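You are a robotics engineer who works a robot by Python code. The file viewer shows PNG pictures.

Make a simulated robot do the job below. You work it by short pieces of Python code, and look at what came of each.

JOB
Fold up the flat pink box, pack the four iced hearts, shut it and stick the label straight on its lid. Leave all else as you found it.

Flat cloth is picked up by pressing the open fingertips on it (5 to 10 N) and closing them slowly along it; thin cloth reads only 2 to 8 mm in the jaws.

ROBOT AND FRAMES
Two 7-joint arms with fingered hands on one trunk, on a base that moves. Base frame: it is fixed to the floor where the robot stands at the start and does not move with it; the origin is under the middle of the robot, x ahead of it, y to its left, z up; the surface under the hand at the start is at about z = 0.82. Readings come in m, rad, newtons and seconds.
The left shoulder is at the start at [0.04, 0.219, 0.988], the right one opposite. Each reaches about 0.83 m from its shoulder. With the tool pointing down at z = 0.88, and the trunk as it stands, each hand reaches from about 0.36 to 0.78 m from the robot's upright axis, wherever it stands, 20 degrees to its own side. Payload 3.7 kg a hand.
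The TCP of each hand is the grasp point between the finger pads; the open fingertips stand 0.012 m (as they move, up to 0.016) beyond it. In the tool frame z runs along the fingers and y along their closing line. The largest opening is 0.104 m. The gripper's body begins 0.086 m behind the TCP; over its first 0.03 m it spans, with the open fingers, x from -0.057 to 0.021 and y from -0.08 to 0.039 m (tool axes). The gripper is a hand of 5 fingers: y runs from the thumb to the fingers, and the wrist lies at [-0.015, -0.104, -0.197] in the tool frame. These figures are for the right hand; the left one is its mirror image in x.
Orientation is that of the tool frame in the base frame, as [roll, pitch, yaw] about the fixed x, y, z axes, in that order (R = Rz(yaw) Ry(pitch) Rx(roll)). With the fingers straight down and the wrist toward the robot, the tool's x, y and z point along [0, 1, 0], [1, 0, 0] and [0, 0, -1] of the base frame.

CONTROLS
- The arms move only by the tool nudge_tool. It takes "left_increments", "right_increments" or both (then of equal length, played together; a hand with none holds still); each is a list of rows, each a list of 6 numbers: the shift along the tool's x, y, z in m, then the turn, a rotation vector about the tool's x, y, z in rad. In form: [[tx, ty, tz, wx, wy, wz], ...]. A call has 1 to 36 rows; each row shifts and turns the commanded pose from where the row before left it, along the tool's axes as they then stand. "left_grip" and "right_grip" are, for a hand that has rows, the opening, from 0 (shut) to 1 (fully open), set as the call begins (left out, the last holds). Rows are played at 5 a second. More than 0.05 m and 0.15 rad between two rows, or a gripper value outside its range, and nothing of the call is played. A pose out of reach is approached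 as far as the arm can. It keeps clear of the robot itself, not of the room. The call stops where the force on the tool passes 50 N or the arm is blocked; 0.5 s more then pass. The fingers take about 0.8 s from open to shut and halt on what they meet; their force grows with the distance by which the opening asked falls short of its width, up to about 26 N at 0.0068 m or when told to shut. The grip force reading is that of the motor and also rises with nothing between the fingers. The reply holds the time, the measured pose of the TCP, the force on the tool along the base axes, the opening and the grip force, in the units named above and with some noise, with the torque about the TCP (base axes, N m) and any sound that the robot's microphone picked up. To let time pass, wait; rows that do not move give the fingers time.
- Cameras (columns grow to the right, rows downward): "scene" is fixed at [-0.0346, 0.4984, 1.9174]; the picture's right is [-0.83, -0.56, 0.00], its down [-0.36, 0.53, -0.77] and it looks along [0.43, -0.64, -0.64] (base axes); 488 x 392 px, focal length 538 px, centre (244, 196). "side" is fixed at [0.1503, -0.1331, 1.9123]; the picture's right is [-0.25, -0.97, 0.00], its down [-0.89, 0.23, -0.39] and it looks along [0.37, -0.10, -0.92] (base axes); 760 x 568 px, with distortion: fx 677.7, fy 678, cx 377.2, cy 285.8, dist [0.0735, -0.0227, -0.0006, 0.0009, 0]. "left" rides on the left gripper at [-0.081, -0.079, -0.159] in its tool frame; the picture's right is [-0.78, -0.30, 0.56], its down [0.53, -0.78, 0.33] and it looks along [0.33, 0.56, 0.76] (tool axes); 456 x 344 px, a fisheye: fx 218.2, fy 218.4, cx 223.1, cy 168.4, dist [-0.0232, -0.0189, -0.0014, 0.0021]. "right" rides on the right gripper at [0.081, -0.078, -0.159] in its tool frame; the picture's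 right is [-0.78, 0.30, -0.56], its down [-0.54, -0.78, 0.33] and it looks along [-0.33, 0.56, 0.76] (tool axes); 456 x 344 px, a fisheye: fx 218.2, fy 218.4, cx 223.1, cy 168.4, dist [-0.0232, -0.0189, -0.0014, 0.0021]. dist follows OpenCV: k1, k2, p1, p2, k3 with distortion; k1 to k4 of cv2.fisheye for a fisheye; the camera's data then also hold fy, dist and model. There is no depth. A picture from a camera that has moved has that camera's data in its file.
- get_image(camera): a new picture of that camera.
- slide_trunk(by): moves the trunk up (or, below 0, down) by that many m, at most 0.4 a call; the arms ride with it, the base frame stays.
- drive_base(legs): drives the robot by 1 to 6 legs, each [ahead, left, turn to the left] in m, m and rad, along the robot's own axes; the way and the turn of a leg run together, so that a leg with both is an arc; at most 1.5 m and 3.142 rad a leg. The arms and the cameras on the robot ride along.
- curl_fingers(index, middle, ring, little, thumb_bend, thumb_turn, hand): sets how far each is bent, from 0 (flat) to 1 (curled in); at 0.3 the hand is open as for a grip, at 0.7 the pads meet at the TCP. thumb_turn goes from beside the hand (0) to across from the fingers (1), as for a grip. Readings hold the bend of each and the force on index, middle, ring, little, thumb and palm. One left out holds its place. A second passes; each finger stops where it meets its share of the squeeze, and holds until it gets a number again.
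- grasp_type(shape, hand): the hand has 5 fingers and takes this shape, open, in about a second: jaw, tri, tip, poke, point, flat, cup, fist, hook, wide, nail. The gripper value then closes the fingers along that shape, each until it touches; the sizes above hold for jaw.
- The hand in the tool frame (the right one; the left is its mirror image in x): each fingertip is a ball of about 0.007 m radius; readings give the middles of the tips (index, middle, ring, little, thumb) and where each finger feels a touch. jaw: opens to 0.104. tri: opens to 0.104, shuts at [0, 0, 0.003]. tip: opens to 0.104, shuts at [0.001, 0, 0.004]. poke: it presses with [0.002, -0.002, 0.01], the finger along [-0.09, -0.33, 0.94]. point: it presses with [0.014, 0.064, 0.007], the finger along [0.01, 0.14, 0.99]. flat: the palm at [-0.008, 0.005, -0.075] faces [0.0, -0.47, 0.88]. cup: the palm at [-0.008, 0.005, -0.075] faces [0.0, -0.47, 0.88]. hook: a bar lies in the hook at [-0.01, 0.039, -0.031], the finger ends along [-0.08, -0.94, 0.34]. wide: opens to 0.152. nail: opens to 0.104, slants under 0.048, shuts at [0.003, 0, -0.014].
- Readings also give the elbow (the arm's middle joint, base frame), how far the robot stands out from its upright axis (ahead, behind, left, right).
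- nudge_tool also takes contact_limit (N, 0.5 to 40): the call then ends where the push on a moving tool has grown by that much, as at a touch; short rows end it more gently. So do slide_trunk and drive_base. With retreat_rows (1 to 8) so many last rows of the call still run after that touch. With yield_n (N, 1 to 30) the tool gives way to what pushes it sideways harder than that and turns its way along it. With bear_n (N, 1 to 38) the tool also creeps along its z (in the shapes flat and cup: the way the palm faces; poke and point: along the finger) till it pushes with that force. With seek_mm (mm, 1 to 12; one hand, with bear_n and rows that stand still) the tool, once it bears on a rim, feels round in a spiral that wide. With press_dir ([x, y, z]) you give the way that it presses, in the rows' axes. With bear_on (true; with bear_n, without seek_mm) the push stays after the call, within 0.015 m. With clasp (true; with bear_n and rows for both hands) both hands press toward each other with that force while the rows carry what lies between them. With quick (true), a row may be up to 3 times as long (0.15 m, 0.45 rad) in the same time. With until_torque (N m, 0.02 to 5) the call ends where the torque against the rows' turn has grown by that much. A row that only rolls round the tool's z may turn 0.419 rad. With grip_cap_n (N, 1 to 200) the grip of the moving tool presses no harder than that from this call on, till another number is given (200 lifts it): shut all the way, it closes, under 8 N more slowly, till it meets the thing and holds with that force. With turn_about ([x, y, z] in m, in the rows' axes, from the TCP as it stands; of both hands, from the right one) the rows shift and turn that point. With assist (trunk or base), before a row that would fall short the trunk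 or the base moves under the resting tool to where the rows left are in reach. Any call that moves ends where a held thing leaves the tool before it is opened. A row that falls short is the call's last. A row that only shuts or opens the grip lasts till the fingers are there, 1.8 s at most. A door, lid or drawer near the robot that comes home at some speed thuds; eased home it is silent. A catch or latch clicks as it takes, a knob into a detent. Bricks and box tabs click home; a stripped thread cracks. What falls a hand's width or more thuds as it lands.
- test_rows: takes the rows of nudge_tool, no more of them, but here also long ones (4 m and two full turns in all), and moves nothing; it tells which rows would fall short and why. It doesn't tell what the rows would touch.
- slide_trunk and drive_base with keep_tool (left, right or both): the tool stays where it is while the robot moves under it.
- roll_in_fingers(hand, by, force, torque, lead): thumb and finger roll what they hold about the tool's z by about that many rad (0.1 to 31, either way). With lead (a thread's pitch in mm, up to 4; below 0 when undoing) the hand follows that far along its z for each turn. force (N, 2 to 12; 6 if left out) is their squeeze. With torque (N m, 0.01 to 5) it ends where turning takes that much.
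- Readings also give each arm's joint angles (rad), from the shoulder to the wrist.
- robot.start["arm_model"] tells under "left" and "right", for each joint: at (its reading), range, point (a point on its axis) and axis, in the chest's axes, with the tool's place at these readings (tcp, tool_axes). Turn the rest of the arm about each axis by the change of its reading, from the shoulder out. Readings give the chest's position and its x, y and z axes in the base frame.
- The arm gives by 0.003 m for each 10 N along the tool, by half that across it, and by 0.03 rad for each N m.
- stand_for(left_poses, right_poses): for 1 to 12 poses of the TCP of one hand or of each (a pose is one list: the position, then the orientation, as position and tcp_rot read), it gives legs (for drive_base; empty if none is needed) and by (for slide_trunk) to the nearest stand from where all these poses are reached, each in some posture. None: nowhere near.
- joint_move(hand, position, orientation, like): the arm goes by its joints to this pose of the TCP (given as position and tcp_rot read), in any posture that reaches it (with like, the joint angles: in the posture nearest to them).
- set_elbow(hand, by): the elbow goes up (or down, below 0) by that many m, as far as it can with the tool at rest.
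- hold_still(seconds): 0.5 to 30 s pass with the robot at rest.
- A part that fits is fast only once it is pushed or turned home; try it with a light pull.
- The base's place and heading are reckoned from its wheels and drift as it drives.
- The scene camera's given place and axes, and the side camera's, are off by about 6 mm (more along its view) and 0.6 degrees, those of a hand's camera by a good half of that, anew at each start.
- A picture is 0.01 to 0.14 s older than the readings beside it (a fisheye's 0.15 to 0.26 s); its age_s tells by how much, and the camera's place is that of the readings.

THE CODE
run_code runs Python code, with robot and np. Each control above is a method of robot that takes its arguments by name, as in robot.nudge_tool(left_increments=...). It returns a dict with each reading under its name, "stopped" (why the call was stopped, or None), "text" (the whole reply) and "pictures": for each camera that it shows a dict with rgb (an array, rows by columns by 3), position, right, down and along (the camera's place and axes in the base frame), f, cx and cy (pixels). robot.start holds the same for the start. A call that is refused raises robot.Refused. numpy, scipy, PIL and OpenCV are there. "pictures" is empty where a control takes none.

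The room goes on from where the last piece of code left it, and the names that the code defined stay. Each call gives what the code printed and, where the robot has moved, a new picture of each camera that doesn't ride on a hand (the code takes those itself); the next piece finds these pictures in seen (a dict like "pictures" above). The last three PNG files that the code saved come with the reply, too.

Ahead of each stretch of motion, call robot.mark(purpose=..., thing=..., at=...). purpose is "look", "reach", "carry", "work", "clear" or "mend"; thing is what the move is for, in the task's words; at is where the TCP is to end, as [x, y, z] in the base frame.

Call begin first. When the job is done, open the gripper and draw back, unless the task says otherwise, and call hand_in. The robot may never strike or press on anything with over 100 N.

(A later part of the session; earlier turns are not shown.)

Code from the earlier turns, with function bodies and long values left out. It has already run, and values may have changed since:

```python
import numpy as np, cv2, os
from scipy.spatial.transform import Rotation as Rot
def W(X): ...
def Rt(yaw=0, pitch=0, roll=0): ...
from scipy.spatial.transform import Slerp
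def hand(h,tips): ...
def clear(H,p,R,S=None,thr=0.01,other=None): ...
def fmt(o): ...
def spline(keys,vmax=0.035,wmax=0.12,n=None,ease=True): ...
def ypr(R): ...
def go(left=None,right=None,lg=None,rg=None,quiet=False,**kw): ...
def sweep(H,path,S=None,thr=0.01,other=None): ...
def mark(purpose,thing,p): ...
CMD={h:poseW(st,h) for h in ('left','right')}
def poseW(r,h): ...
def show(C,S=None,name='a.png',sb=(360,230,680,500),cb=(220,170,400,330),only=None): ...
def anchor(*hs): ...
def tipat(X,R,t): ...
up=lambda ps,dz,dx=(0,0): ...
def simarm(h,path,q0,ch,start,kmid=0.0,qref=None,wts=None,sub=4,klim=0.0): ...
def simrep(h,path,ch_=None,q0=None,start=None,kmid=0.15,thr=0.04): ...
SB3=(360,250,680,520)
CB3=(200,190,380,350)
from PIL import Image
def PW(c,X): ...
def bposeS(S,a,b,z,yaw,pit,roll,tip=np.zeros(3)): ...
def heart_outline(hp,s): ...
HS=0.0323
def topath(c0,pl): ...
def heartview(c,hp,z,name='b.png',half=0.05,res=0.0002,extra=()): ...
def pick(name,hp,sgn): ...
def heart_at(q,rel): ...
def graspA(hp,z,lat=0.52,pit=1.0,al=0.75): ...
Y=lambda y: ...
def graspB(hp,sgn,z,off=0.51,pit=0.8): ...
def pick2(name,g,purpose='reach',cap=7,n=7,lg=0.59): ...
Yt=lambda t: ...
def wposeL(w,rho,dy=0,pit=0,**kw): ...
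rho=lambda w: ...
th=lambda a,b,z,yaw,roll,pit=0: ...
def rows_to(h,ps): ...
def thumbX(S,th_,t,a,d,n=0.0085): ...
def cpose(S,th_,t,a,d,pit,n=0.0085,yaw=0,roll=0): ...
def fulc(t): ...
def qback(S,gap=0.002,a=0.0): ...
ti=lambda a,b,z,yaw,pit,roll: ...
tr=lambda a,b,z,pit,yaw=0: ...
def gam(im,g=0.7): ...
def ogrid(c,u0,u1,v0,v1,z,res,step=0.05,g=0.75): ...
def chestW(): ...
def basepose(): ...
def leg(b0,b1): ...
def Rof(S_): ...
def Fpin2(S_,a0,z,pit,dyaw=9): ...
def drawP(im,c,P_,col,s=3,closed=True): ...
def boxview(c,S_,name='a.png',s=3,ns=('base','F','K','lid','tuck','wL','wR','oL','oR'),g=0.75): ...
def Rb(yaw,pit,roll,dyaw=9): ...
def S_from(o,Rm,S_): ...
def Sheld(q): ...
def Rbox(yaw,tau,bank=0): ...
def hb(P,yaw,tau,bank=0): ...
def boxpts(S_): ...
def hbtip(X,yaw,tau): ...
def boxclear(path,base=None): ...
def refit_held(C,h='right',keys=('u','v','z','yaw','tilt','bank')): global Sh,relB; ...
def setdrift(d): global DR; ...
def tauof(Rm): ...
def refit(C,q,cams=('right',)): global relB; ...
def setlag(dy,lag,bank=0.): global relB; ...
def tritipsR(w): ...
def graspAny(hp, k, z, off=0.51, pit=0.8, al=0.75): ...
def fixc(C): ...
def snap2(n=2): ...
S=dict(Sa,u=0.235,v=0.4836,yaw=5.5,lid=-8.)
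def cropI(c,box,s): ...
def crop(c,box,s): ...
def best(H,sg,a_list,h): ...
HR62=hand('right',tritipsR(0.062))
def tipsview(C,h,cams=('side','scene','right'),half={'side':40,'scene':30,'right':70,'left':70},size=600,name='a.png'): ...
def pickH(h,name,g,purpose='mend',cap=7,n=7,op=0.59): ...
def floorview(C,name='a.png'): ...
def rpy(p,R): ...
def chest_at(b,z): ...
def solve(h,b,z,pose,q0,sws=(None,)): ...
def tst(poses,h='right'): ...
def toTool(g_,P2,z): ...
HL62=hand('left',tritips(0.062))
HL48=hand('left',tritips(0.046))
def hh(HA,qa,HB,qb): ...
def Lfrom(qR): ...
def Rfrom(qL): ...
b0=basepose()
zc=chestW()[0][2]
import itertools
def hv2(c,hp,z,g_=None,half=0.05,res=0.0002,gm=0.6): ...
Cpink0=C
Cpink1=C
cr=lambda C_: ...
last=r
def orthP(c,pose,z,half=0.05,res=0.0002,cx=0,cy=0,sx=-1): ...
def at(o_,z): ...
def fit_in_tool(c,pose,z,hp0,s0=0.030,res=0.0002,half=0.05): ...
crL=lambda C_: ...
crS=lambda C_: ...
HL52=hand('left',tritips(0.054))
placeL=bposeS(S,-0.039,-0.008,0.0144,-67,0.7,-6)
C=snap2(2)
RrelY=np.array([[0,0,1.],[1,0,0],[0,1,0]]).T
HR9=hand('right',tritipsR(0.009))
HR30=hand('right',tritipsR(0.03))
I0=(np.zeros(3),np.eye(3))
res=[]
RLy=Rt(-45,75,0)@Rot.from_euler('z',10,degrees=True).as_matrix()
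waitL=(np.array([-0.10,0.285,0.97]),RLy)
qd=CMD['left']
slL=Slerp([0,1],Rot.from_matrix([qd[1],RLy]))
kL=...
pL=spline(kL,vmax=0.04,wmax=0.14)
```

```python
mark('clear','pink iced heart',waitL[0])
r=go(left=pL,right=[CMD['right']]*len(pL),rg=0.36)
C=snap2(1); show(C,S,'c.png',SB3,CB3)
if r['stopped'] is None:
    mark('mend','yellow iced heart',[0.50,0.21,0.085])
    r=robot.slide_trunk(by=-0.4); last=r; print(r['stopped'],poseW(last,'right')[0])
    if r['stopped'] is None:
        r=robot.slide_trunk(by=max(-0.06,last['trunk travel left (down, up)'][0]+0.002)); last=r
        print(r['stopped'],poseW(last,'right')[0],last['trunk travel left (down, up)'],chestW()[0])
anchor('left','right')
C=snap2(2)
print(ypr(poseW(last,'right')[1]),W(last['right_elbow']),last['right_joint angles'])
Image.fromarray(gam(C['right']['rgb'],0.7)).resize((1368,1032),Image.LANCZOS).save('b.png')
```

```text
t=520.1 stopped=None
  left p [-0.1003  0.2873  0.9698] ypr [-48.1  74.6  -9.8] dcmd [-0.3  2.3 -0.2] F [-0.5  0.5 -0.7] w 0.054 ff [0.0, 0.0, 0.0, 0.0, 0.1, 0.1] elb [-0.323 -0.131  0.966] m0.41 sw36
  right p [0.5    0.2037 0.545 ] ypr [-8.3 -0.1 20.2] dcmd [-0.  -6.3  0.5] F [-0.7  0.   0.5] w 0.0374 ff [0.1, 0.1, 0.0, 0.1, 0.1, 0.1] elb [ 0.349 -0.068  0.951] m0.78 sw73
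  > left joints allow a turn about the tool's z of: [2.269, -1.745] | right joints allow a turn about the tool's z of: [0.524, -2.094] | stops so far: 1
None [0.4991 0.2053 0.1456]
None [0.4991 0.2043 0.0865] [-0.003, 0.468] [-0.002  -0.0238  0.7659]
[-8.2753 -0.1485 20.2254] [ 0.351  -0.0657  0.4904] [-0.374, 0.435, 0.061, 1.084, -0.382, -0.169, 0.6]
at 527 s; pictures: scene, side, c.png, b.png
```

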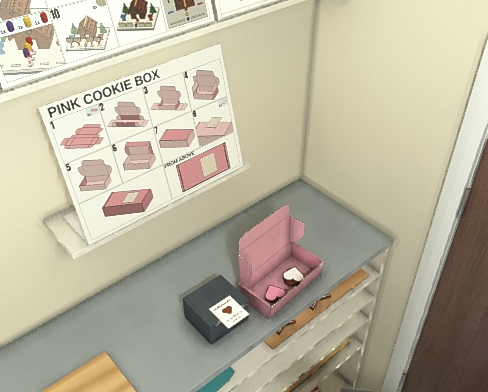

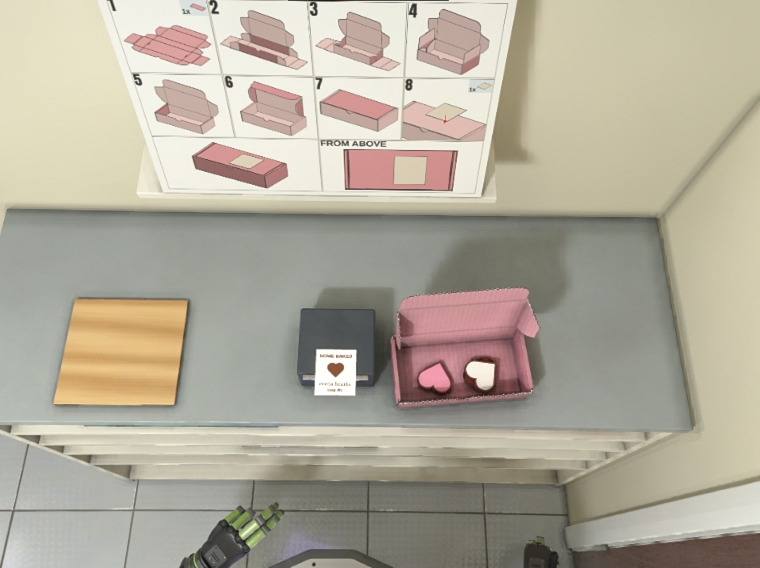

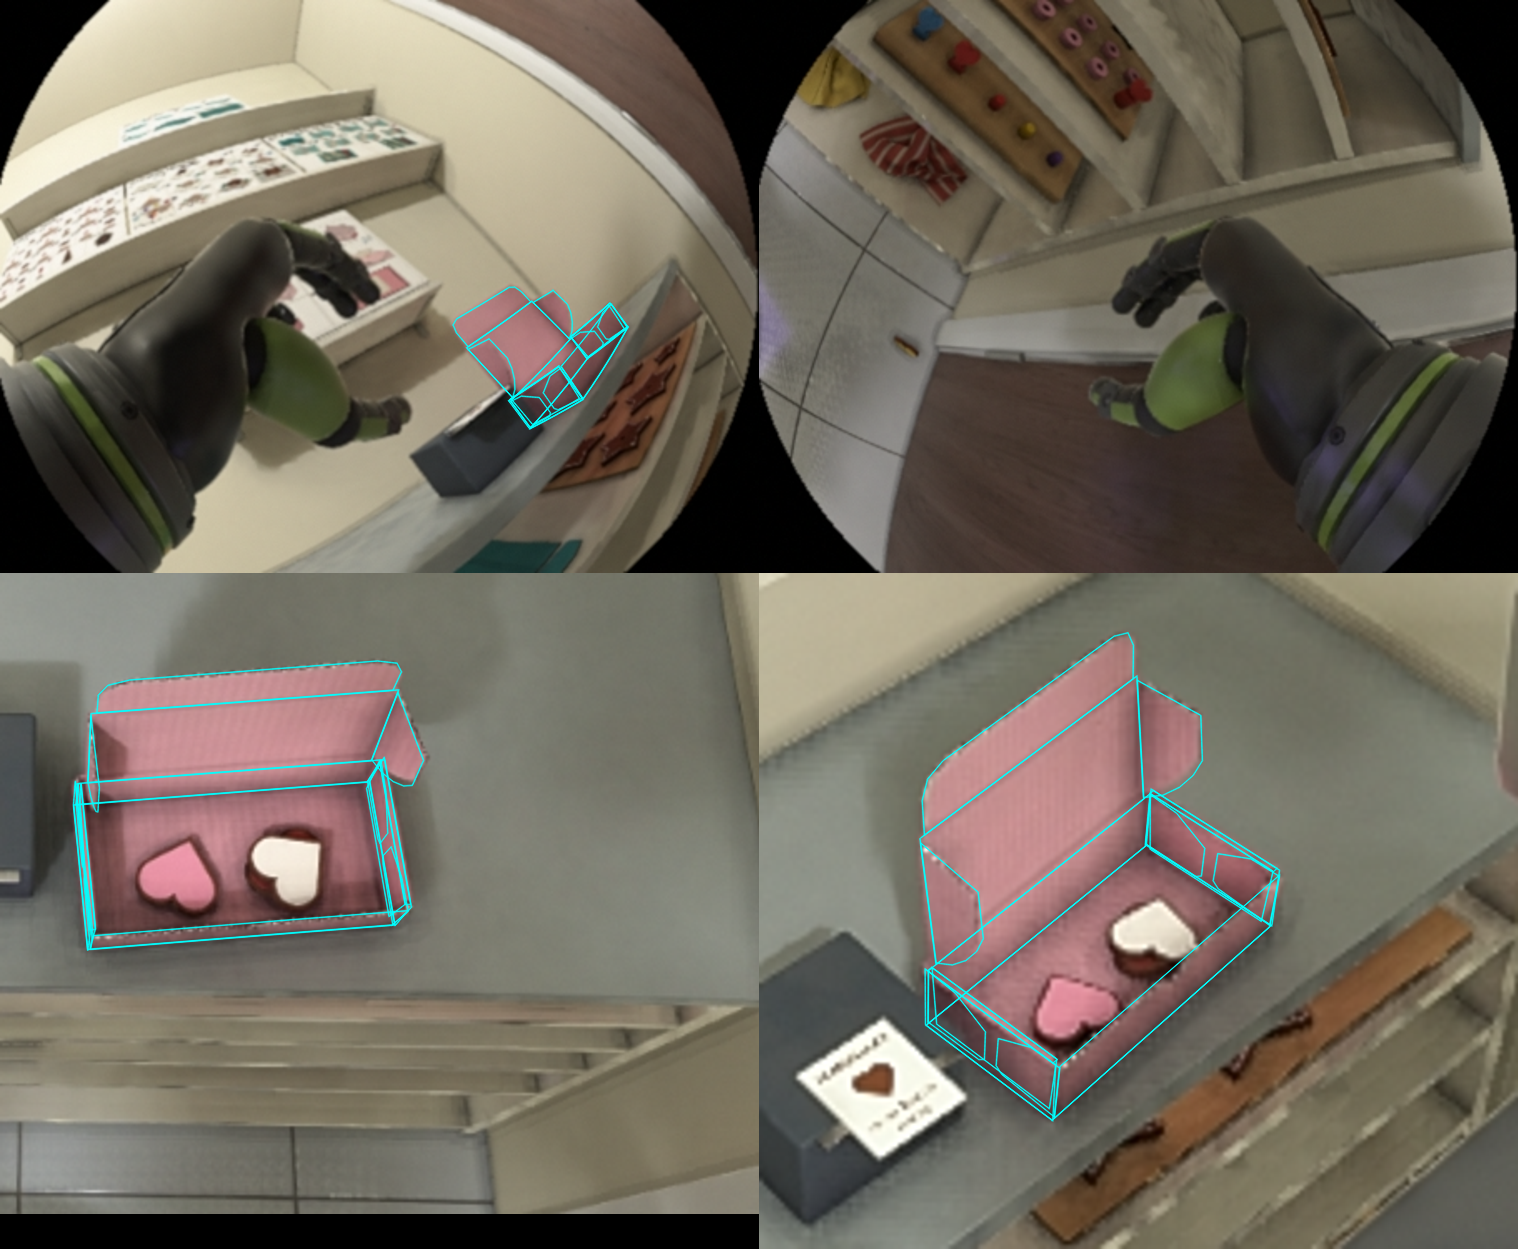

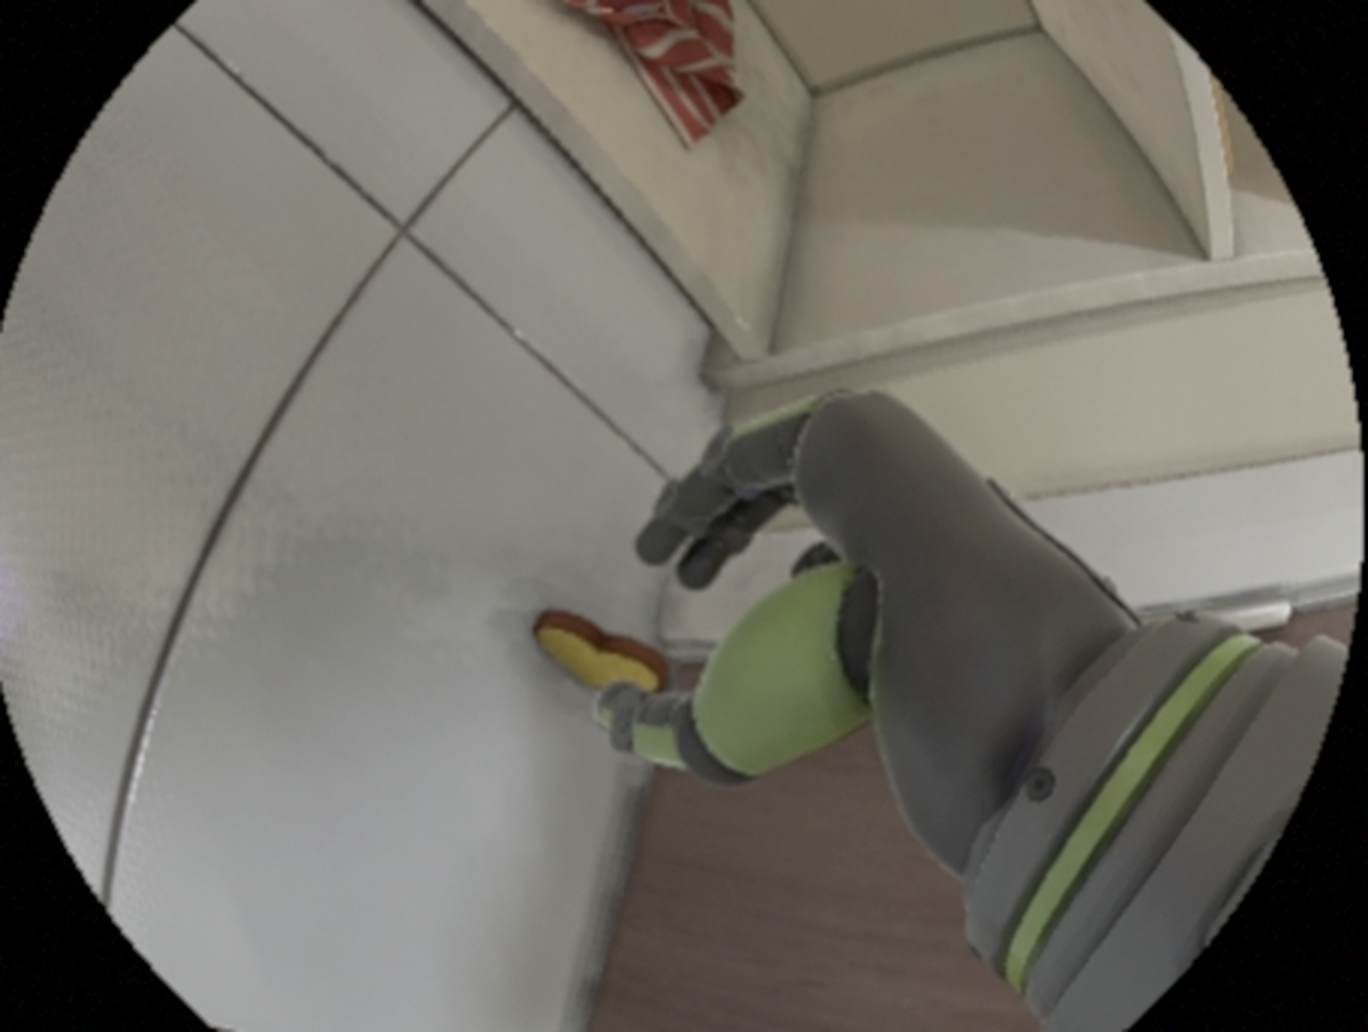

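```python
Cyel0=C
o0=heart_outline([0.657*HS,0.657*HS,45],HS)   # tip at origin, flat sides along x (floor) and y (up)
oi=heart_outline([0.657*HS,0.657*HS,45],0.030)
def ypts(x,o_,t):
    d=np.array([np.cos(np.radians(x[2])),np.sin(np.radians(x[2])),0]); nrm=np.array([-d[1],d[0],0])
    return np.array([x[0],x[1],0])+o_[:,:1]*d+o_[:,1:]*np.array([0,0,1.])+t*nrm
def ymask(c,cen,hf):
    x0,y0=int(cen[0]-hf),int(cen[1]-hf); k=8
    im=cv2.resize(c['rgb'][y0:y0+2*hf,x0:x0+2*hf],None,fx=k,fy=k,interpolation=cv2.INTER_CUBIC); return im,x0,y0,k
def yview(x,cams):
    ims=[]
    for c in cams:
        cen=PW(c,ypts(x,np.array([[0.024,0.024]]),0))[0]; im,x0,y0,k=ymask(c,cen,36); im=gam(im,0.6).copy()
        for o_,t,col in ((o0,0.0048,(0,255,255)),(o0,-0.0032,(0,255,0)),(oi,-0.0048,(255,0,255))):
            cv2.polylines(im,[np.round(((PW(c,ypts(x,o_,t))-[x0,y0])*k-0.5)*16).astype(np.int32)],True,col,1,cv2.LINE_AA,4)
        ims.append(im)
    return np.hstack(ims)
xy=[0.512,0.214,-8]
cams=[Cyel0['right'],Cpink1['right'],Cpink0['right']]
Image.fromarray(yview(xy,cams)).save('a.png')
```

```text
at 527 s; pictures: a.png
```

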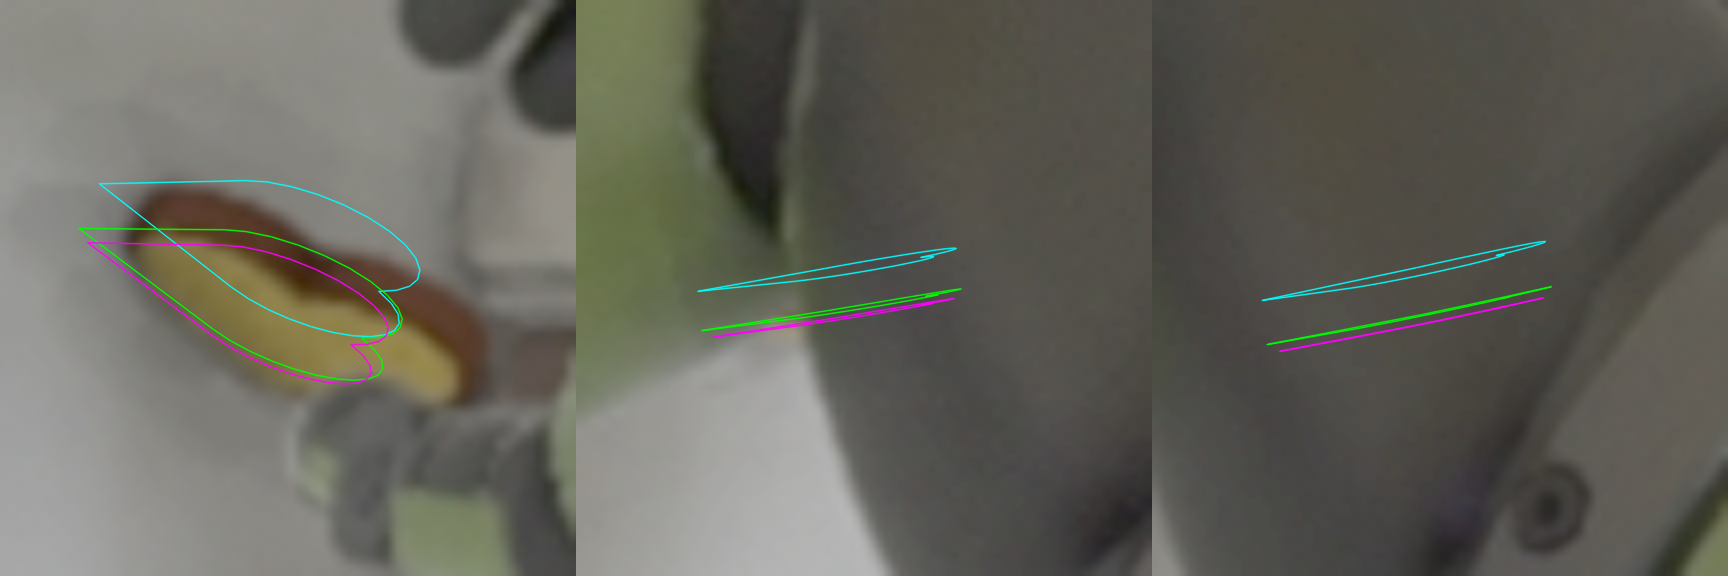

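```python
o0=heart_outline([0.657*HS,0.657*HS,45],HS)*[-1,1]; oi=heart_outline([0.657*HS,0.657*HS,45],0.030)*[-1,1]
c=Cyel0['right']; cen=PW(c,ypts([0.512,0.214,-8],np.array([[0.024,0.024]]),0))[0]
im,x0,y0,k=ymask(c,cen,36); f=im.astype(float)
mk=((f[...,0]-f[...,2])>18).astype(np.uint8); mk=cv2.morphologyEx(mk,cv2.MORPH_OPEN,np.ones((5,5),np.uint8))
kk,lab=cv2.connectedComponents(mk); mk=lab==lab[300,250]
yel=mk&(f[...,1]>0.72*f[...,0])
def render(x):
    m=np.zeros(mk.shape,np.uint8); y_=np.zeros(mk.shape,np.uint8)
    for t in np.linspace(-0.0032,0.0048,6): cv2.fillPoly(m,[np.round(((PW(c,ypts(x,o0,t))-[x0,y0])*k-0.5)*16).astype(np.int32)],255,cv2.LINE_AA,4)
    cv2.fillPoly(y_,[np.round(((PW(c,ypts(x,oi,-0.0048))-[x0,y0])*k-0.5)*16).astype(np.int32)],255,cv2.LINE_AA,4)
    return np.maximum(m,y_)/255.,y_/255.
val=np.ones(mk.shape); val[385:,285:]=0
from scipy.optimize import minimize
def cost(x):
    m,y_=render([x[0]/1000,x[1]/1000,x[2]]); return (val*(abs(m-mk)+abs(y_-yel))).sum()
o=minimize(cost,[565,206,-8],method='Nelder-Mead',options=dict(initial_simplex=np.array([[565,206,-8],[570,206,-8],[565,209,-8],[565,206,-3]],float),xatol=0.05,fatol=1))
xy=[o.x[0]/1000,o.x[1]/1000,o.x[2]]; print(xy,o.fun,mk.sum())
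Image.fromarray(yview(xy,[c])).resize((1000,1000)).save('a.png')
```

```text
[np.float64(0.5621867493852776), np.float64(0.20489060454060126), np.float64(-11.928792549315688)] 7045.694117647058 45685
at 527 s; pictures: a.png
```

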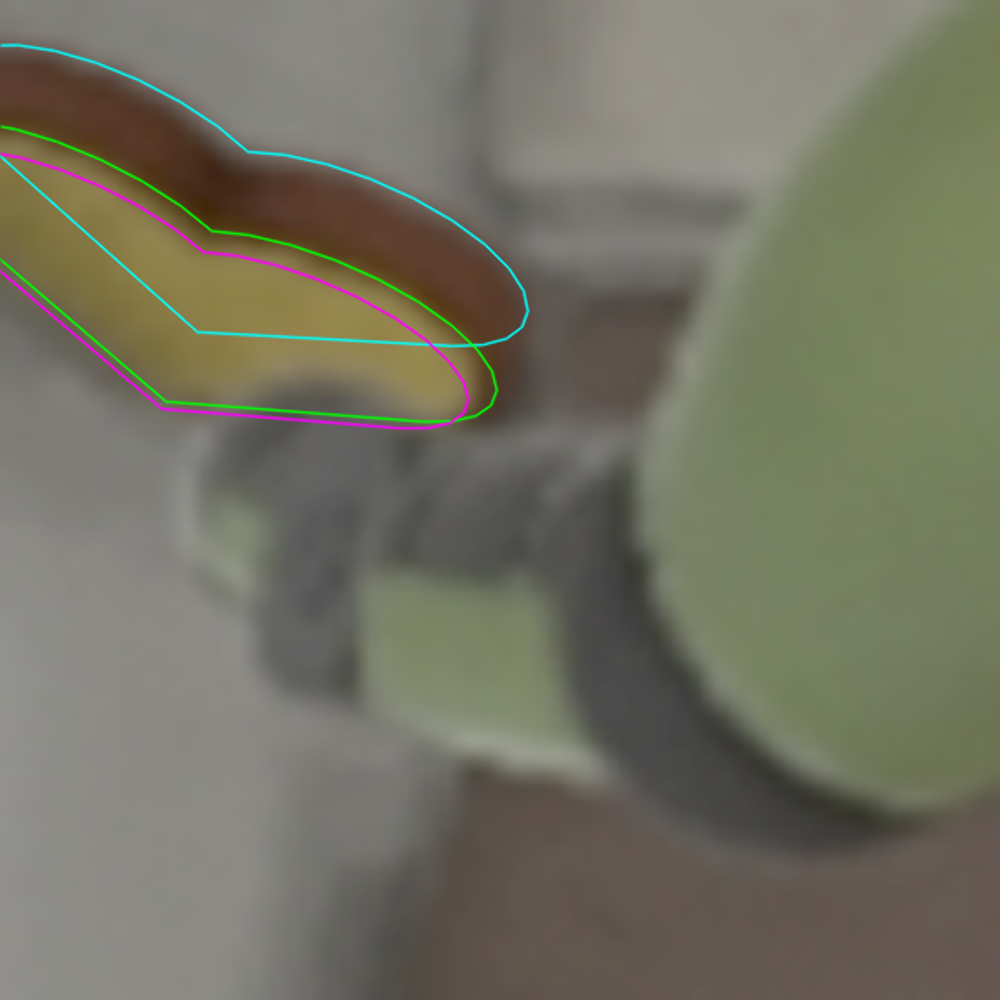

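```python
def ypt(x_,h_,t=0): return ypts(xy,np.array([[x_,h_]]),t)[0]
RY=Rt(xy[2],0,20); gY=tipat(ypt(-0.0175,0.033),RY,np.array([0,-0.0005,0.004]))
HR37=hand('right',tritipsR(0.037))
print(gY[0],fmt(clear(HR37,*gY,None,thr=0.05)))
preY=(gY[0]-0.03*RY[:,2],RY)
print(tst([preY,gY]))
d=np.array([np.cos(np.radians(xy[2])),np.sin(np.radians(xy[2])),0]); nrm=np.array([-d[1],d[0],0])
RLw=np.array([np.cross(-d,nrm),-d,nrm]).T; pLw=ypt(-0.75*HS,0.51*HS,-0.0053)
prelY=RY.T@(pLw-gY[0]); RrelY=RY.T@RLw; print(prelY,RrelY.round(2),hh(HR9,I0,HL62,(prelY,RrelY)),hh(HR9,I0,HL48,(prelY,RrelY)))
def RfromY(qL):
    R=qL[1]@RrelY.T; return (qL[0]-R@prelY,R)
res=[]
for (u,v),z,yw,pt,rl in itertools.product([(0.0,0.47),(0.06,0.46),(0.12,0.44),(-0.08,0.48)],(0.99,1.02),(-70,-55,-40,-25),(45,60,75,90),(-30,-15,0,15,30)):
    RL=Rt(yw,pt,0)@Rot.from_euler('z',rl,degrees=True).as_matrix()
    qL=(np.array([u,v,z]),RL); qR=RfromY(qL)
    cl=min([9]+list(clear(HL62,*qL,S,thr=0.05).values())+list(clear(HR9,*qR,S,thr=0.05).values()))
    if cl<0.028: continue
    a=solve('left',b0,zc,qL,[0.4,0.7,-0.9,1.5,0.6,0.5,0.0],(45,))[0]
    if a[0]>0.002 or a[1]<0.45: continue
    b_=max(solve('right',b0,zc,qR,[0.1,0.4,-0.6,1.8,0.8,0.5,1.0],(25,50)),key=lambda x:x[1]-100*x[0])
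    if b_[0]>0.002: continue
    res.append((min(a[1],b_[1]),(u,v,z),yw,pt,rl,round(cl,3),a[2].round(1),b_[2].round(1),b_[3][3].round(2),b_[3][5].round(2)))
res.sort(key=lambda x:-x[0])
for x in res[:16]: print(round(x[0],2),*x[1:])
```

```text
[0.5438 0.2093 0.0368] floor/index:24 floor/middle:29 floor/thumb:27 frame/index:31 frame/index1:36 frame/little:7 frame/little1:5 frame/middle:15 frame/middle1:16 frame/palm:6 frame/ring:10 frame/ring1:10 wallR/index:49 wallR/little:21 wallR/little1:21 wallR/middle:33 wallR/middle1:34 wallR/palm:24 wallR/ring:27 wallR/ring1:27
every row is in reach
right fingertips at the last pose, as now bent (base frame): [[0.094, -0.586, 0.029], [0.088, -0.6, 0.035], [0.061, -0.581, 0.096], [0.056, -0.588, 0.106], [0.045, -0.569, 0.033]]
[ 0.012  -0.0058  0.0172] [[ 0.34  0.94 -0.  ]
 [ 0.    0.    1.  ]
 [ 0.94 -0.34  0.  ]] (np.float64(19.7), 'middle', 'thumb') (np.float64(14.8), 'middle', 'thumb')
0.76 (-0.08, 0.48, 1.02) -25 90 30 0.038 [ 0.2  0.6 -0.6  1.7  0.2  0.6 -0.3] [ 0.5  0.4 -1.2  1.8  2.   0.7  0.3] [0.33 0.17 0.97] [0.07 0.3  0.96]
0.72 (-0.08, 0.48, 1.02) -40 90 30 0.039 [ 0.2  0.5 -0.5  1.6 -0.2  0.8  0.3] [ 0.6  0.3 -1.4  1.8  2.   1.1  0.2] [0.3  0.19 0.97] [0.01 0.27 0.96]
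0.67 (0.06, 0.46, 0.99) -70 90 30 0.029 [ 0.6  0.3 -0.9  1.1 -0.3  1.2  0.5] [ 0.2  0.3 -1.   1.8  1.7  1.3  0.1] [0.29 0.08 0.92] [0.04 0.23 0.93]
0.64 (0.0, 0.47, 1.02) -55 90 30 0.04 [ 0.4  0.4 -0.7  1.4 -0.2  0.9  0.4] [ 0.2  0.3 -1.   1.9  1.8  1.1 -0. ] [0.28 0.09 0.92] [0.04 0.24 0.96]
0.63 (0.0, 0.47, 1.02) -25 90 30 0.042 [ 0.3  0.5 -0.9  1.7  0.6  0.6 -0.7] [ 0.1  0.3 -0.6  1.9  2.1  0.1 -0.1] [0.31 0.05 0.92] [0.15 0.29 0.96]
0.61 (0.06, 0.46, 1.02) -70 90 30 9 [ 0.6  0.3 -0.9  1.2 -0.3  1.1  0.5] [ 0.2  0.3 -1.   1.9  1.8  1.3 -0. ] [0.29 0.08 0.93] [0.04 0.23 0.96]
0.6 (0.0, 0.47, 1.02) -40 90 30 0.039 [ 0.3  0.5 -0.8  1.6  0.1  0.7 -0. ] [ 0.1  0.3 -0.8  1.9  1.9  0.6  0. ] [0.31 0.06 0.93] [0.09 0.26 0.96]
0.58 (-0.08, 0.48, 1.02) -40 75 30 0.038 [ 0.2  0.6 -0.4  1.8 -0.6  0.5  0.8] [ 0.3  0.2 -1.   1.8  2.2  0.9 -0. ] [0.26 0.12 0.93] [0.01 0.26 0.98]
0.57 (0.0, 0.47, 1.02) -55 75 30 0.037 [ 0.4  0.5 -0.7  1.6 -0.6  0.7  0.8] [ 0.2  0.3 -1.   1.9  2.1  1.2  0. ] [0.28 0.1  0.93] [0.03 0.24 0.98]
0.55 (0.06, 0.46, 1.02) -70 75 30 0.048 [ 0.6  0.4 -0.8  1.4 -0.6  0.9  0.9] [ 0.2  0.3 -1.   2.   2.   1.4  0. ] [0.28 0.1  0.93] [0.03 0.23 0.98]
0.54 (0.0, 0.47, 1.02) -70 90 30 0.042 [ 0.6  0.4 -0.7  1.2 -0.3  1.3  0.6] [ 0.3  0.1 -1.1  1.7  1.8  1.4 -0. ] [0.24 0.12 0.93] [-0.02  0.24  0.96]
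0.54 (0.0, 0.47, 0.99) -25 90 15 0.036 [ 0.3  0.4 -1.   1.6  0.8  0.8 -0.7] [ 0.   0.3 -0.5  2.  -0.  -0.3  1.9] [0.31 0.05 0.93] [0.15 0.29 0.98]
0.53 (0.12, 0.44, 0.99) -40 90 30 0.035 [ 0.5  0.3 -1.1  1.5  0.5  0.7 -0.6] [-0.1  0.7 -0.6  2.   1.6  0.6  0.5] [0.4  0.01 0.97] [0.21 0.23 0.93]
0.53 (0.12, 0.44, 1.02) -25 90 30 0.041 [ 0.5  0.3 -1.3  1.7  1.1  0.7 -1.3] [-0.1  0.7 -0.4  2.   0.9  0.1  1.4] [0.4  0.   0.97] [0.27 0.26 0.96]
0.53 (-0.08, 0.48, 1.02) -40 90 15 9 [ 0.2  0.5 -0.6  1.6  0.1  0.8  0.2] [ 0.3  0.2 -1.   1.9  2.3  0.9 -0.6] [0.26 0.12 0.93] [0.02 0.27 1.01]
0.52 (0.06, 0.46, 1.02) -55 90 30 0.04 [ 0.5  0.4 -0.9  1.4 -0.1  0.8  0.3] [ 0.   0.4 -0.8  2.   1.8  0.9  0. ] [0.32 0.04 0.93] [0.1  0.23 0.96]
at 527 s; pictures: scene, side
```

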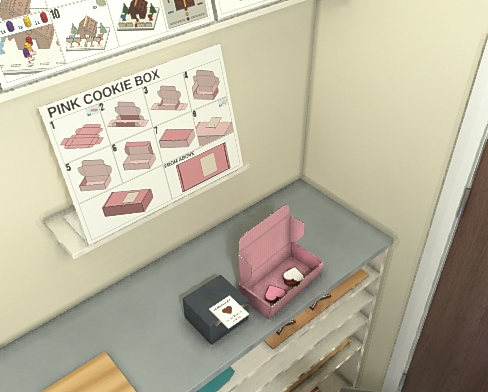

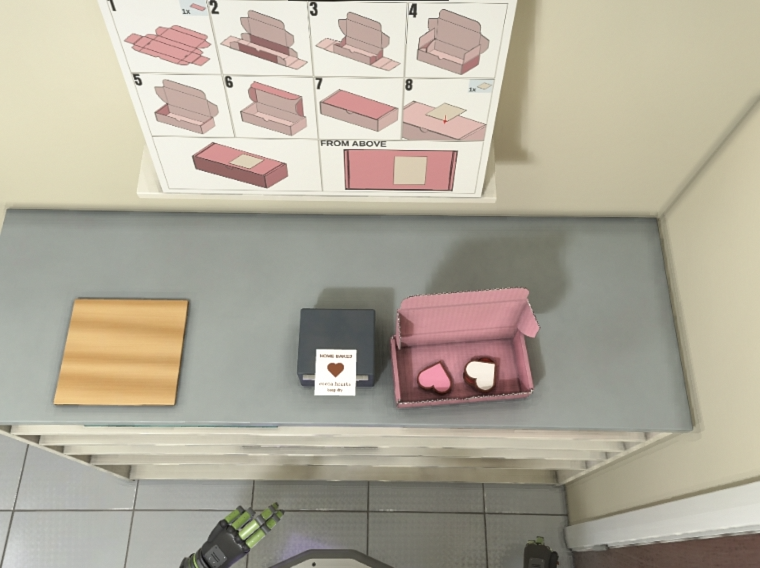

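```python
anchor('right')
mark('mend','yellow iced heart',gY[0])
preY=(gY[0]-0.022*RY[:,2],RY)
r=go(right=spline([CMD['right'],preY],n=4),quiet=True)
C=snap2(1); c=C['right']
Image.fromarray(yview(xy,[c])).resize((900,900)).save('a.png')
tipsview(C,'right',cams=('right',),size=900,name='b.png')
p,R=poseW(last,'right'); print(R.T@(gY[0]-p),last['right_fingertips'])
```

```text
t=528.1 stopped=None
  right p [0.5365 0.2119 0.0575] ypr [-11.7   0.   19.9] dcmd [0.  1.1 0.1] F [ 0.7  0.3 -0.8] w 0.0374 ff [0.0, 0.0, 0.0, 0.1, 0.0, 0.0] elb [ 0.346 -0.012  0.479] m0.70 sw65
  > right joints allow a turn about the tool's z of: [1.396, -0.873] | stops so far: 1
[-0.0002 -0.0011  0.0221] [[0.0076, 0.0251, 0.0043], [-0.0092, 0.0259, 0.0048], [-0.0254, -0.0071, -0.0551], [-0.0361, -0.0097, -0.0621], [-0.0007, -0.0274, 0.0028]]
at 528 s; pictures: scene, side, a.png, b.png
```

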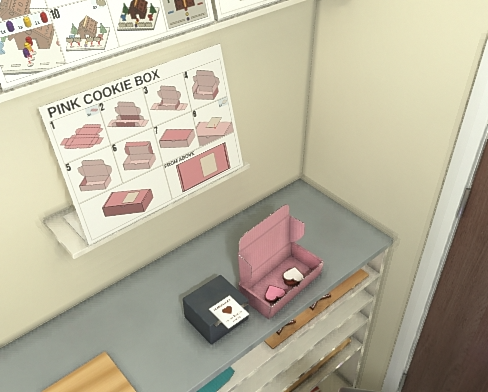

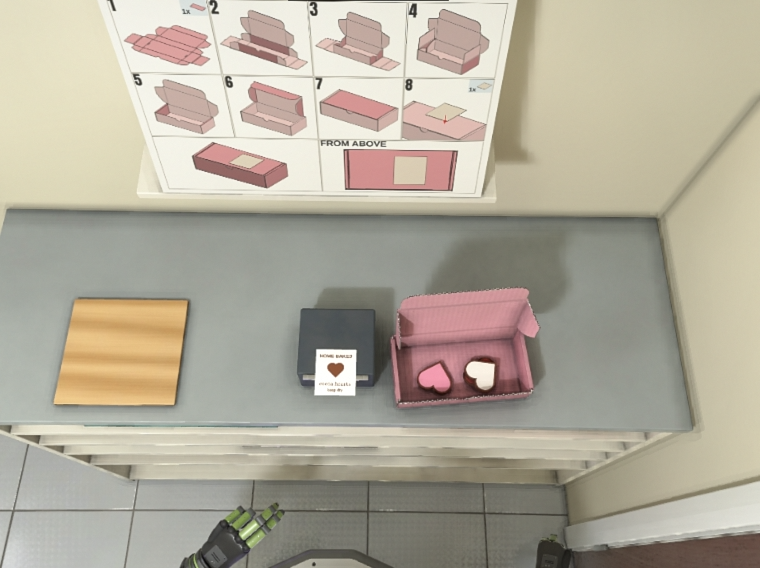

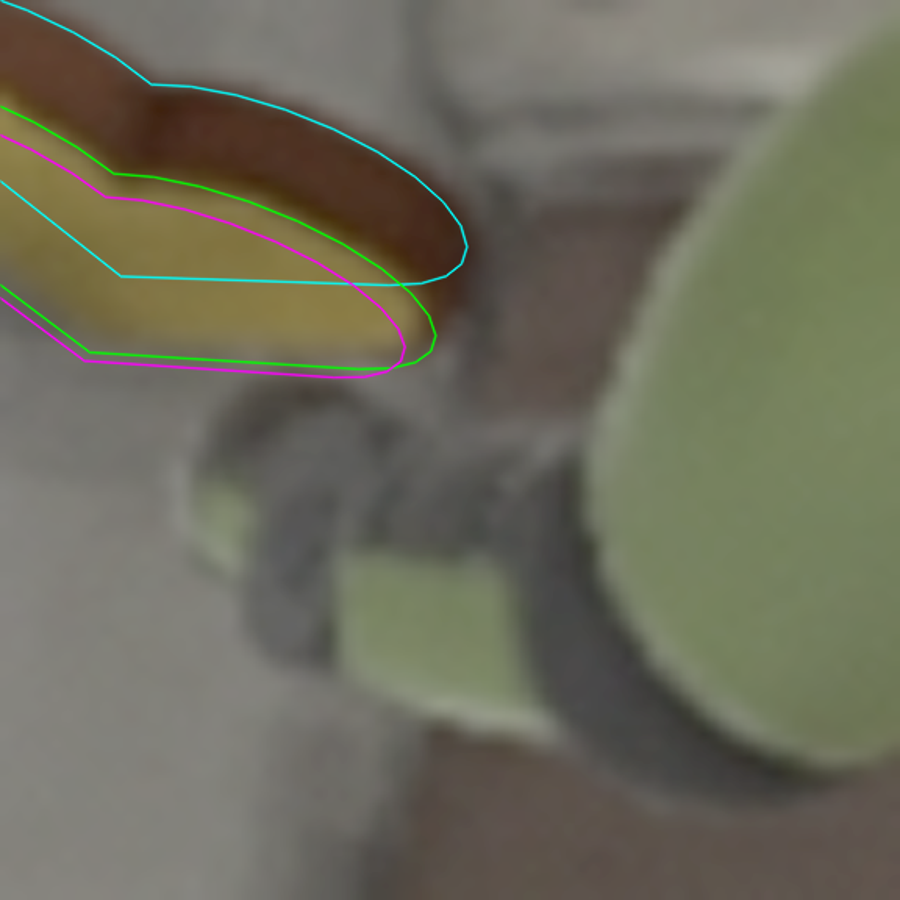

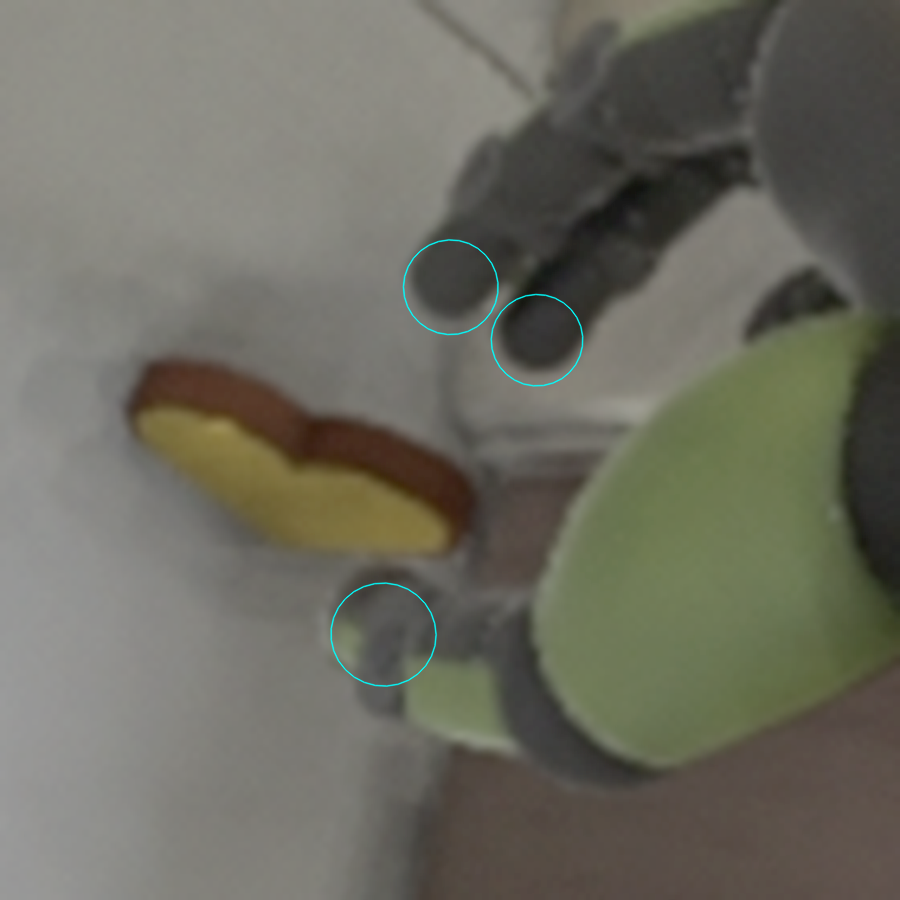

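```python
gY=(gY[0]+RY@[0,0.0005,0],RY)
r=go(right=spline([CMD['right'],gY],n=3),quiet=True)
if r['stopped'] is None and max(last['right_finger forces'])<0.5:
    r=go(right=[gY]*6,rg=0.0,grip_cap_n=8); print(last['right_fingertips'])
    pgY=poseW(last,'right')
    if 0.003<last['right_gripper_width']<0.014 and last['right_finger forces'][4]>3:
        mark('mend','yellow iced heart',gY[0]+[0,0,0.06])
        r=robot.slide_trunk(by=0.06); last=r; anchor('left','right'); print(r['stopped'],last['right_finger forces'],last['right_gripper_width'])
C=snap2(1); Cyel1=C
tipsview(C,'right',cams=('right',),size=900,name='b.png')
```

```text
t=529.2 stopped=None
  right p [0.5446 0.2115 0.0357] ypr [-11.5   0.1  19.9] dcmd [ 0.7  1.7 -1.1] F [-0.   0.5  0.9] w 0.0374 ff [0.0, 0.0, 0.0, 0.0, 0.0, 0.1] elb [0.338 0.036 0.473] m0.36 sw51
  > right joints allow a turn about the tool's z of: [0.698, -0.349] | stops so far: 1
t=532.0 stopped=None
  left p [-0.1007  0.2885  0.5099] ypr [-48.   74.6  -9.8] dcmd [ 0.7  0.7 -0.9] F [-0.8 -0.1  0.3] w 0.054 ff [0.1, 0.0, 0.1, 0.0, 0.0, 0.0] elb [-0.318 -0.133  0.503] m0.41 sw35
  right p [0.5447 0.2113 0.0356] ypr [-11.7   0.   20. ] dcmd [ 0.8  1.5 -1.2] F [-0.6  0.5 -0.3] w 0.0066 ff [3.6, 3.3, 0.0, 0.0, 6.8, 0.0] elb [0.338 0.036 0.473] m0.36 sw51
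  > right_touch: [[0.0085, 0.0055, 0.0029], [-0.0092, 0.0055, 0.0037], -, -, [0.0006, -0.0032, 0.0037]] | right joints allow a turn about the tool's z of: [0.698, -0.349] | stops so far: 1
[[0.0082, 0.0103, 0.0037], [-0.0087, 0.0091, 0.0038], [-0.0245, -0.0063, -0.0643], [-0.0363, -0.0054, -0.0701], [0.0001, -0.0095, 0.0033]]
None [3.5, 3.3, 0.0, 0.0, 6.7, 0.0] 0.0063
at 533 s; pictures: scene, side, b.png
```

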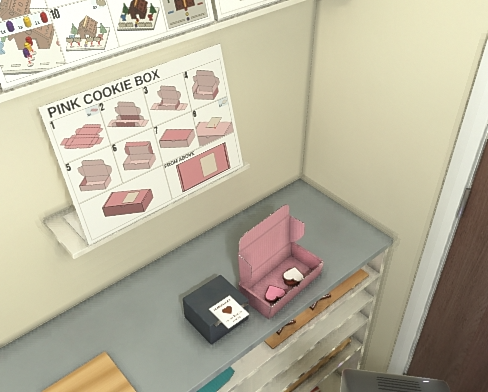

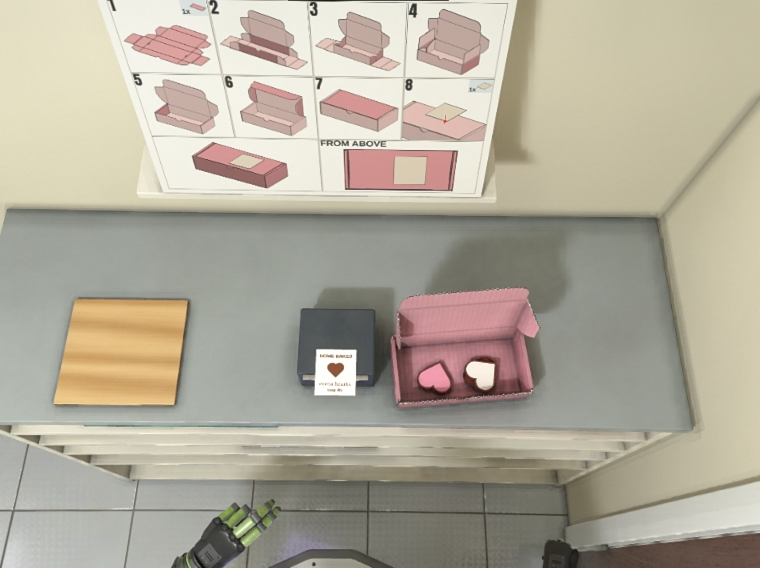

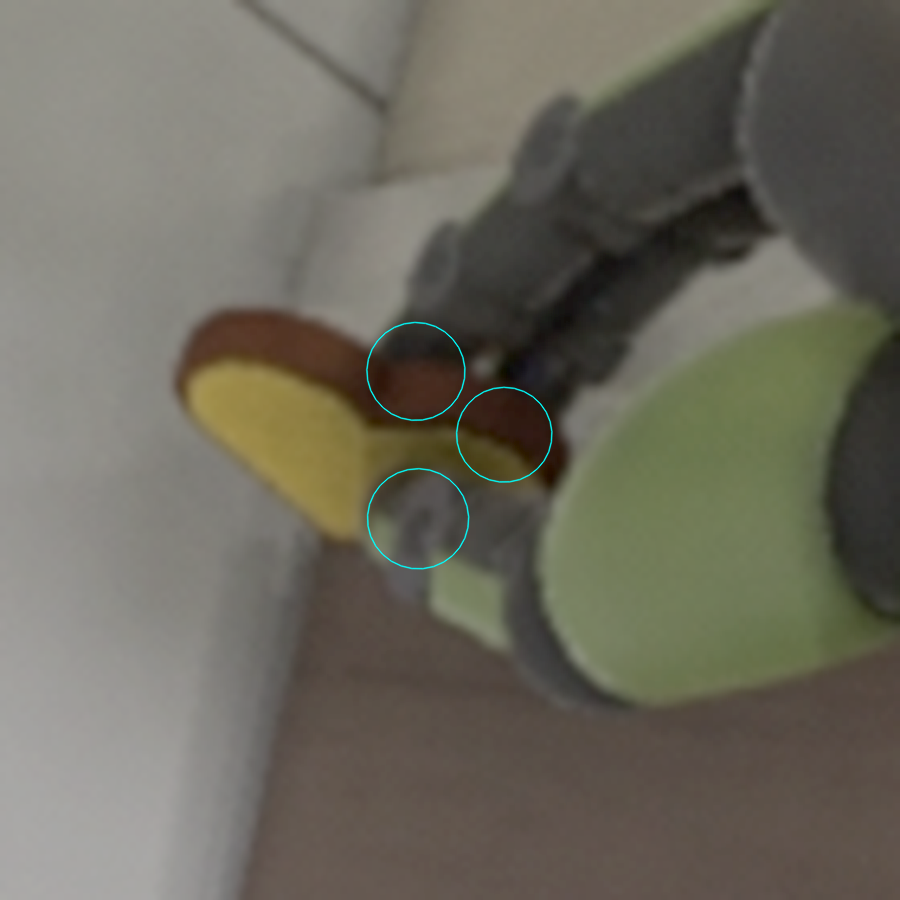

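```python
RLh2=Rt(-35,90,0)@Rot.from_euler('z',30,degrees=True).as_matrix()
hoL=(np.array([-0.07,0.48,1.02]),RLh2); hoR=RfromY(hoL)
print(fmt(clear(HL62,*hoL,S,thr=0.06)),'|',fmt(clear(HR9,*hoR,S,thr=0.06))); print(hoR[1].round(2))
g0=CMD['right']; sl=Slerp([0,1],Rot.from_matrix([g0[1],hoR[1]])); print('angle',np.degrees(Rot.from_matrix(g0[1].T@hoR[1]).magnitude()))
m1=(np.array([0.40,0.25,0.24]),sl(0.15).as_matrix())
p1=spline([g0,m1],vmax=0.045,wmax=0.14); o1=simrep('right',p1,thr=0.06)
ch2=(chestW()[0]+[0,0,0.4],chestW()[1]); st=up(m1,0.4)
kU=[st,(np.array([0.24,0.30,0.82]),sl(0.5).as_matrix()),(np.array([0.08,0.375,0.97]),sl(0.82).as_matrix()),hoR]
pU=spline(kU,vmax=0.045,wmax=0.14); print(len(p1),len(pU))
sweep(HR9,pU,S,thr=0.05)
oR=simrep('right',pU,ch_=ch2,q0=o1[-1][0],start=st,thr=0.08); print([round(float(x[2]),2) for x in oR]); print([x[0].round(1).tolist() for x in oR[::4]])
stL=up(CMD['left'],0.4); preL=(hoL[0]-0.030*hoL[1][:,2],hoL[1])
pLu=spline([stL,(np.array([-0.13,0.37,1.005]),Slerp([0,1],Rot.from_matrix([stL[1],RLh2]))(0.6).as_matrix()),preL],n=len(pU))
sweep(HL62,pLu,S,thr=0.06); oL=simrep('left',pLu,ch_=ch2,start=stL,thr=0.08)
print([hh(HR9,a,HL62,b)[0] for a,b in zip(pU,pLu)][-10:])
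```

```text
| disp/little:58 disp/little1:43 disp/palm:43 label/flange:57 label/little:58 label/little1:40 label/palm:38 label/ring1:58
[[ 0.14  0.57 -0.81]
 [-0.1   0.82  0.56]
 [ 0.98 -0.    0.17]]
angle 121.21956592924083
right margin 0.60@5 links:  | end elbow [ 0.344 -0.121  0.569] q [-0.55  0.42  0.12  1.64  0.18 -0.46  0.35]
6 16
clear(16 rows): disp/little1:43@15 disp/palm:43@15 label/little1:40@15 label/palm:38@15
right margin 0.13@15 links:  | end elbow [0.122 0.    0.922] q [-0.11 -0.27 -0.34  1.77  0.57 -0.07  0.82]
[0.57, 0.52, 0.48, 0.46, 0.42, 0.35, 0.3, 0.25, 0.21, 0.19, 0.21, 0.27, 0.33, 0.23, 0.16, 0.13]
[[-0.6, 0.4, 0.1, 1.7, 0.2, -0.5, 0.4], [-0.7, 0.5, 0.1, 2.1, 0.5, -0.5, 0.6], [-0.6, 0.3, 0.0, 2.3, 0.6, -0.5, 0.9], [-0.3, -0.1, -0.2, 2.2, 0.5, -0.3, 0.9]]
clear(16 rows): 
left margin 0.42@0 links:  | end elbow [-0.4    0.078  0.967] q [ 0.16  0.62 -0.57  1.73  0.06  0.71  0.03]
[np.float64(347.0), np.float64(318.0), np.float64(277.6), np.float64(236.8), np.float64(195.5), np.float64(154.8), np.float64(112.5), np.float64(70.4), np.float64(38.4), np.float64(28.3)]
at 533 s; pictures: none, as the robot has not moved
```

```python
res=[]
for (u,v,z),yw,pt,rl in itertools.product([(0.0,0.48,1.02),(0.05,0.47,1.03),(-0.05,0.50,1.02)],(-40,-25,-10),(75,90),(0,15,30,45)):
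    RL=Rt(yw,pt,0)@Rot.from_euler('z',rl,degrees=True).as_matrix()
    qL=(np.array([u,v,z]),RL); qR=RfromY(qL)
    cl=min([9]+list(clear(HL62,*qL,S,thr=0.05).values())+list(clear(HR9,*qR,S,thr=0.05).values()))
    if cl<0.028: continue
    sl=Slerp([0,1],Rot.from_matrix([g0[1],qR[1]])); m1=(np.array([0.40,0.25,0.24]),sl(0.15).as_matrix()); st=up(m1,0.4)
    kU=[st,(np.array([0.27,0.305,0.82]),sl(0.5).as_matrix()),(np.array([0.13,0.385,0.975]),sl(0.82).as_matrix()),qR]
    pU=spline(kU,vmax=0.06,wmax=0.2)
    o_=simarm('right',[st]+pU,o1[-1][0],ch2,st,kmid=0.15,klim=0.3,sub=3)
    a=solve('left',b0,zc,qL,[0.4,0.7,-0.9,1.5,0.6,0.5,0.0],(45,))[0]
    res.append((min(a[1],min(x[2] for x in o_[8:])),min(x[2] for x in o_),(u,v,z),yw,pt,rl,round(cl,3),a[2].round(1),o_[-1][0].round(1),o_[-1][1].round(2)))
res.sort(key=lambda x:-x[0])
for x in res[:12]: print(round(x[0],2),round(x[1],2),*x[2:])
```

```text
0.38 0.38 (-0.05, 0.5, 1.02) -10 90 30 0.035 [ 0.3  0.5 -0.9  1.8  1.   0.6 -1.2] [ 0.5  0.4 -0.9  1.6  1.1  0.1  1.3] [0.34 0.16 0.97]
0.38 0.38 (0.0, 0.48, 1.02) -10 90 30 0.028 [ 0.4  0.4 -1.1  1.8  1.2  0.7 -1.4] [ 0.4  0.6 -0.9  1.7  1.   0.2  1.4] [0.39 0.14 0.99]
0.33 0.33 (-0.05, 0.5, 1.02) -10 75 30 0.035 [ 0.3  0.5 -0.8  2.   1.8  0.4 -1.8] [ 0.2  0.2 -0.4  1.7  1.  -0.4  1.2] [0.26 0.1  0.92]
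0.32 0.32 (0.0, 0.48, 1.02) -10 75 30 0.035 [ 0.4  0.5 -1.   2.   1.8  0.6 -1.9] [ 0.2  0.4 -0.4  1.8  1.1 -0.3  1.2] [0.32 0.08 0.93]
0.28 0.28 (-0.05, 0.5, 1.02) -10 90 15 9 [ 0.3  0.5 -1.   1.7  1.1  0.8 -1.1] [ 0.3  0.2 -0.5  1.8  0.9 -0.5  1. ] [0.28 0.12 0.93]
0.27 0.27 (-0.05, 0.5, 1.02) -25 90 30 0.037 [ 0.3  0.5 -0.7  1.7  0.4  0.6 -0.4] [ 0.1  0.  -0.4  1.7  0.8 -0.1  0.9] [0.21 0.06 0.91]
0.27 0.27 (0.0, 0.48, 1.02) -25 90 30 0.039 [ 0.3  0.5 -0.9  1.7  0.6  0.6 -0.7] [ 0.   0.2 -0.4  1.8  0.9 -0.1  1. ] [0.26 0.04 0.91]
0.27 0.27 (-0.05, 0.5, 1.02) -10 75 15 9 [ 0.3  0.5 -0.9  1.9  1.7  0.7 -1.5] [ 0.3  0.2 -0.4  1.8  0.8 -0.7  1.3] [0.27 0.12 0.93]
0.23 0.23 (0.05, 0.47, 1.03) -40 75 45 0.035 [ 0.5  0.5 -0.8  1.8 -0.9  0.3  0.8] [-0.2 -0.2 -0.2  1.9  0.8  0.   1. ] [ 0.16 -0.03  0.92]
0.22 0.22 (-0.05, 0.5, 1.02) -10 75 0 9 [ 0.4  0.5 -1.   1.9  1.7  0.9 -1.4] [ 0.4  0.2 -0.5  1.9  0.7 -1.   1.4] [0.28 0.16 0.95]
0.22 0.22 (0.0, 0.48, 1.02) -10 75 0 0.035 [ 0.5  0.4 -1.2  1.9  1.8  1.1 -1.5] [ 0.4  0.4 -0.4  2.   0.8 -1.   1.4] [0.33 0.14 0.96]
0.22 0.22 (0.05, 0.47, 1.03) -10 75 0 0.033 [ 0.6  0.3 -1.3  1.8  1.8  1.2 -1.5] [ 0.4  0.6 -0.4  2.   1.  -0.9  1.4] [0.38 0.12 0.98]
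at 533 s; pictures: none, as the robot has not moved
```

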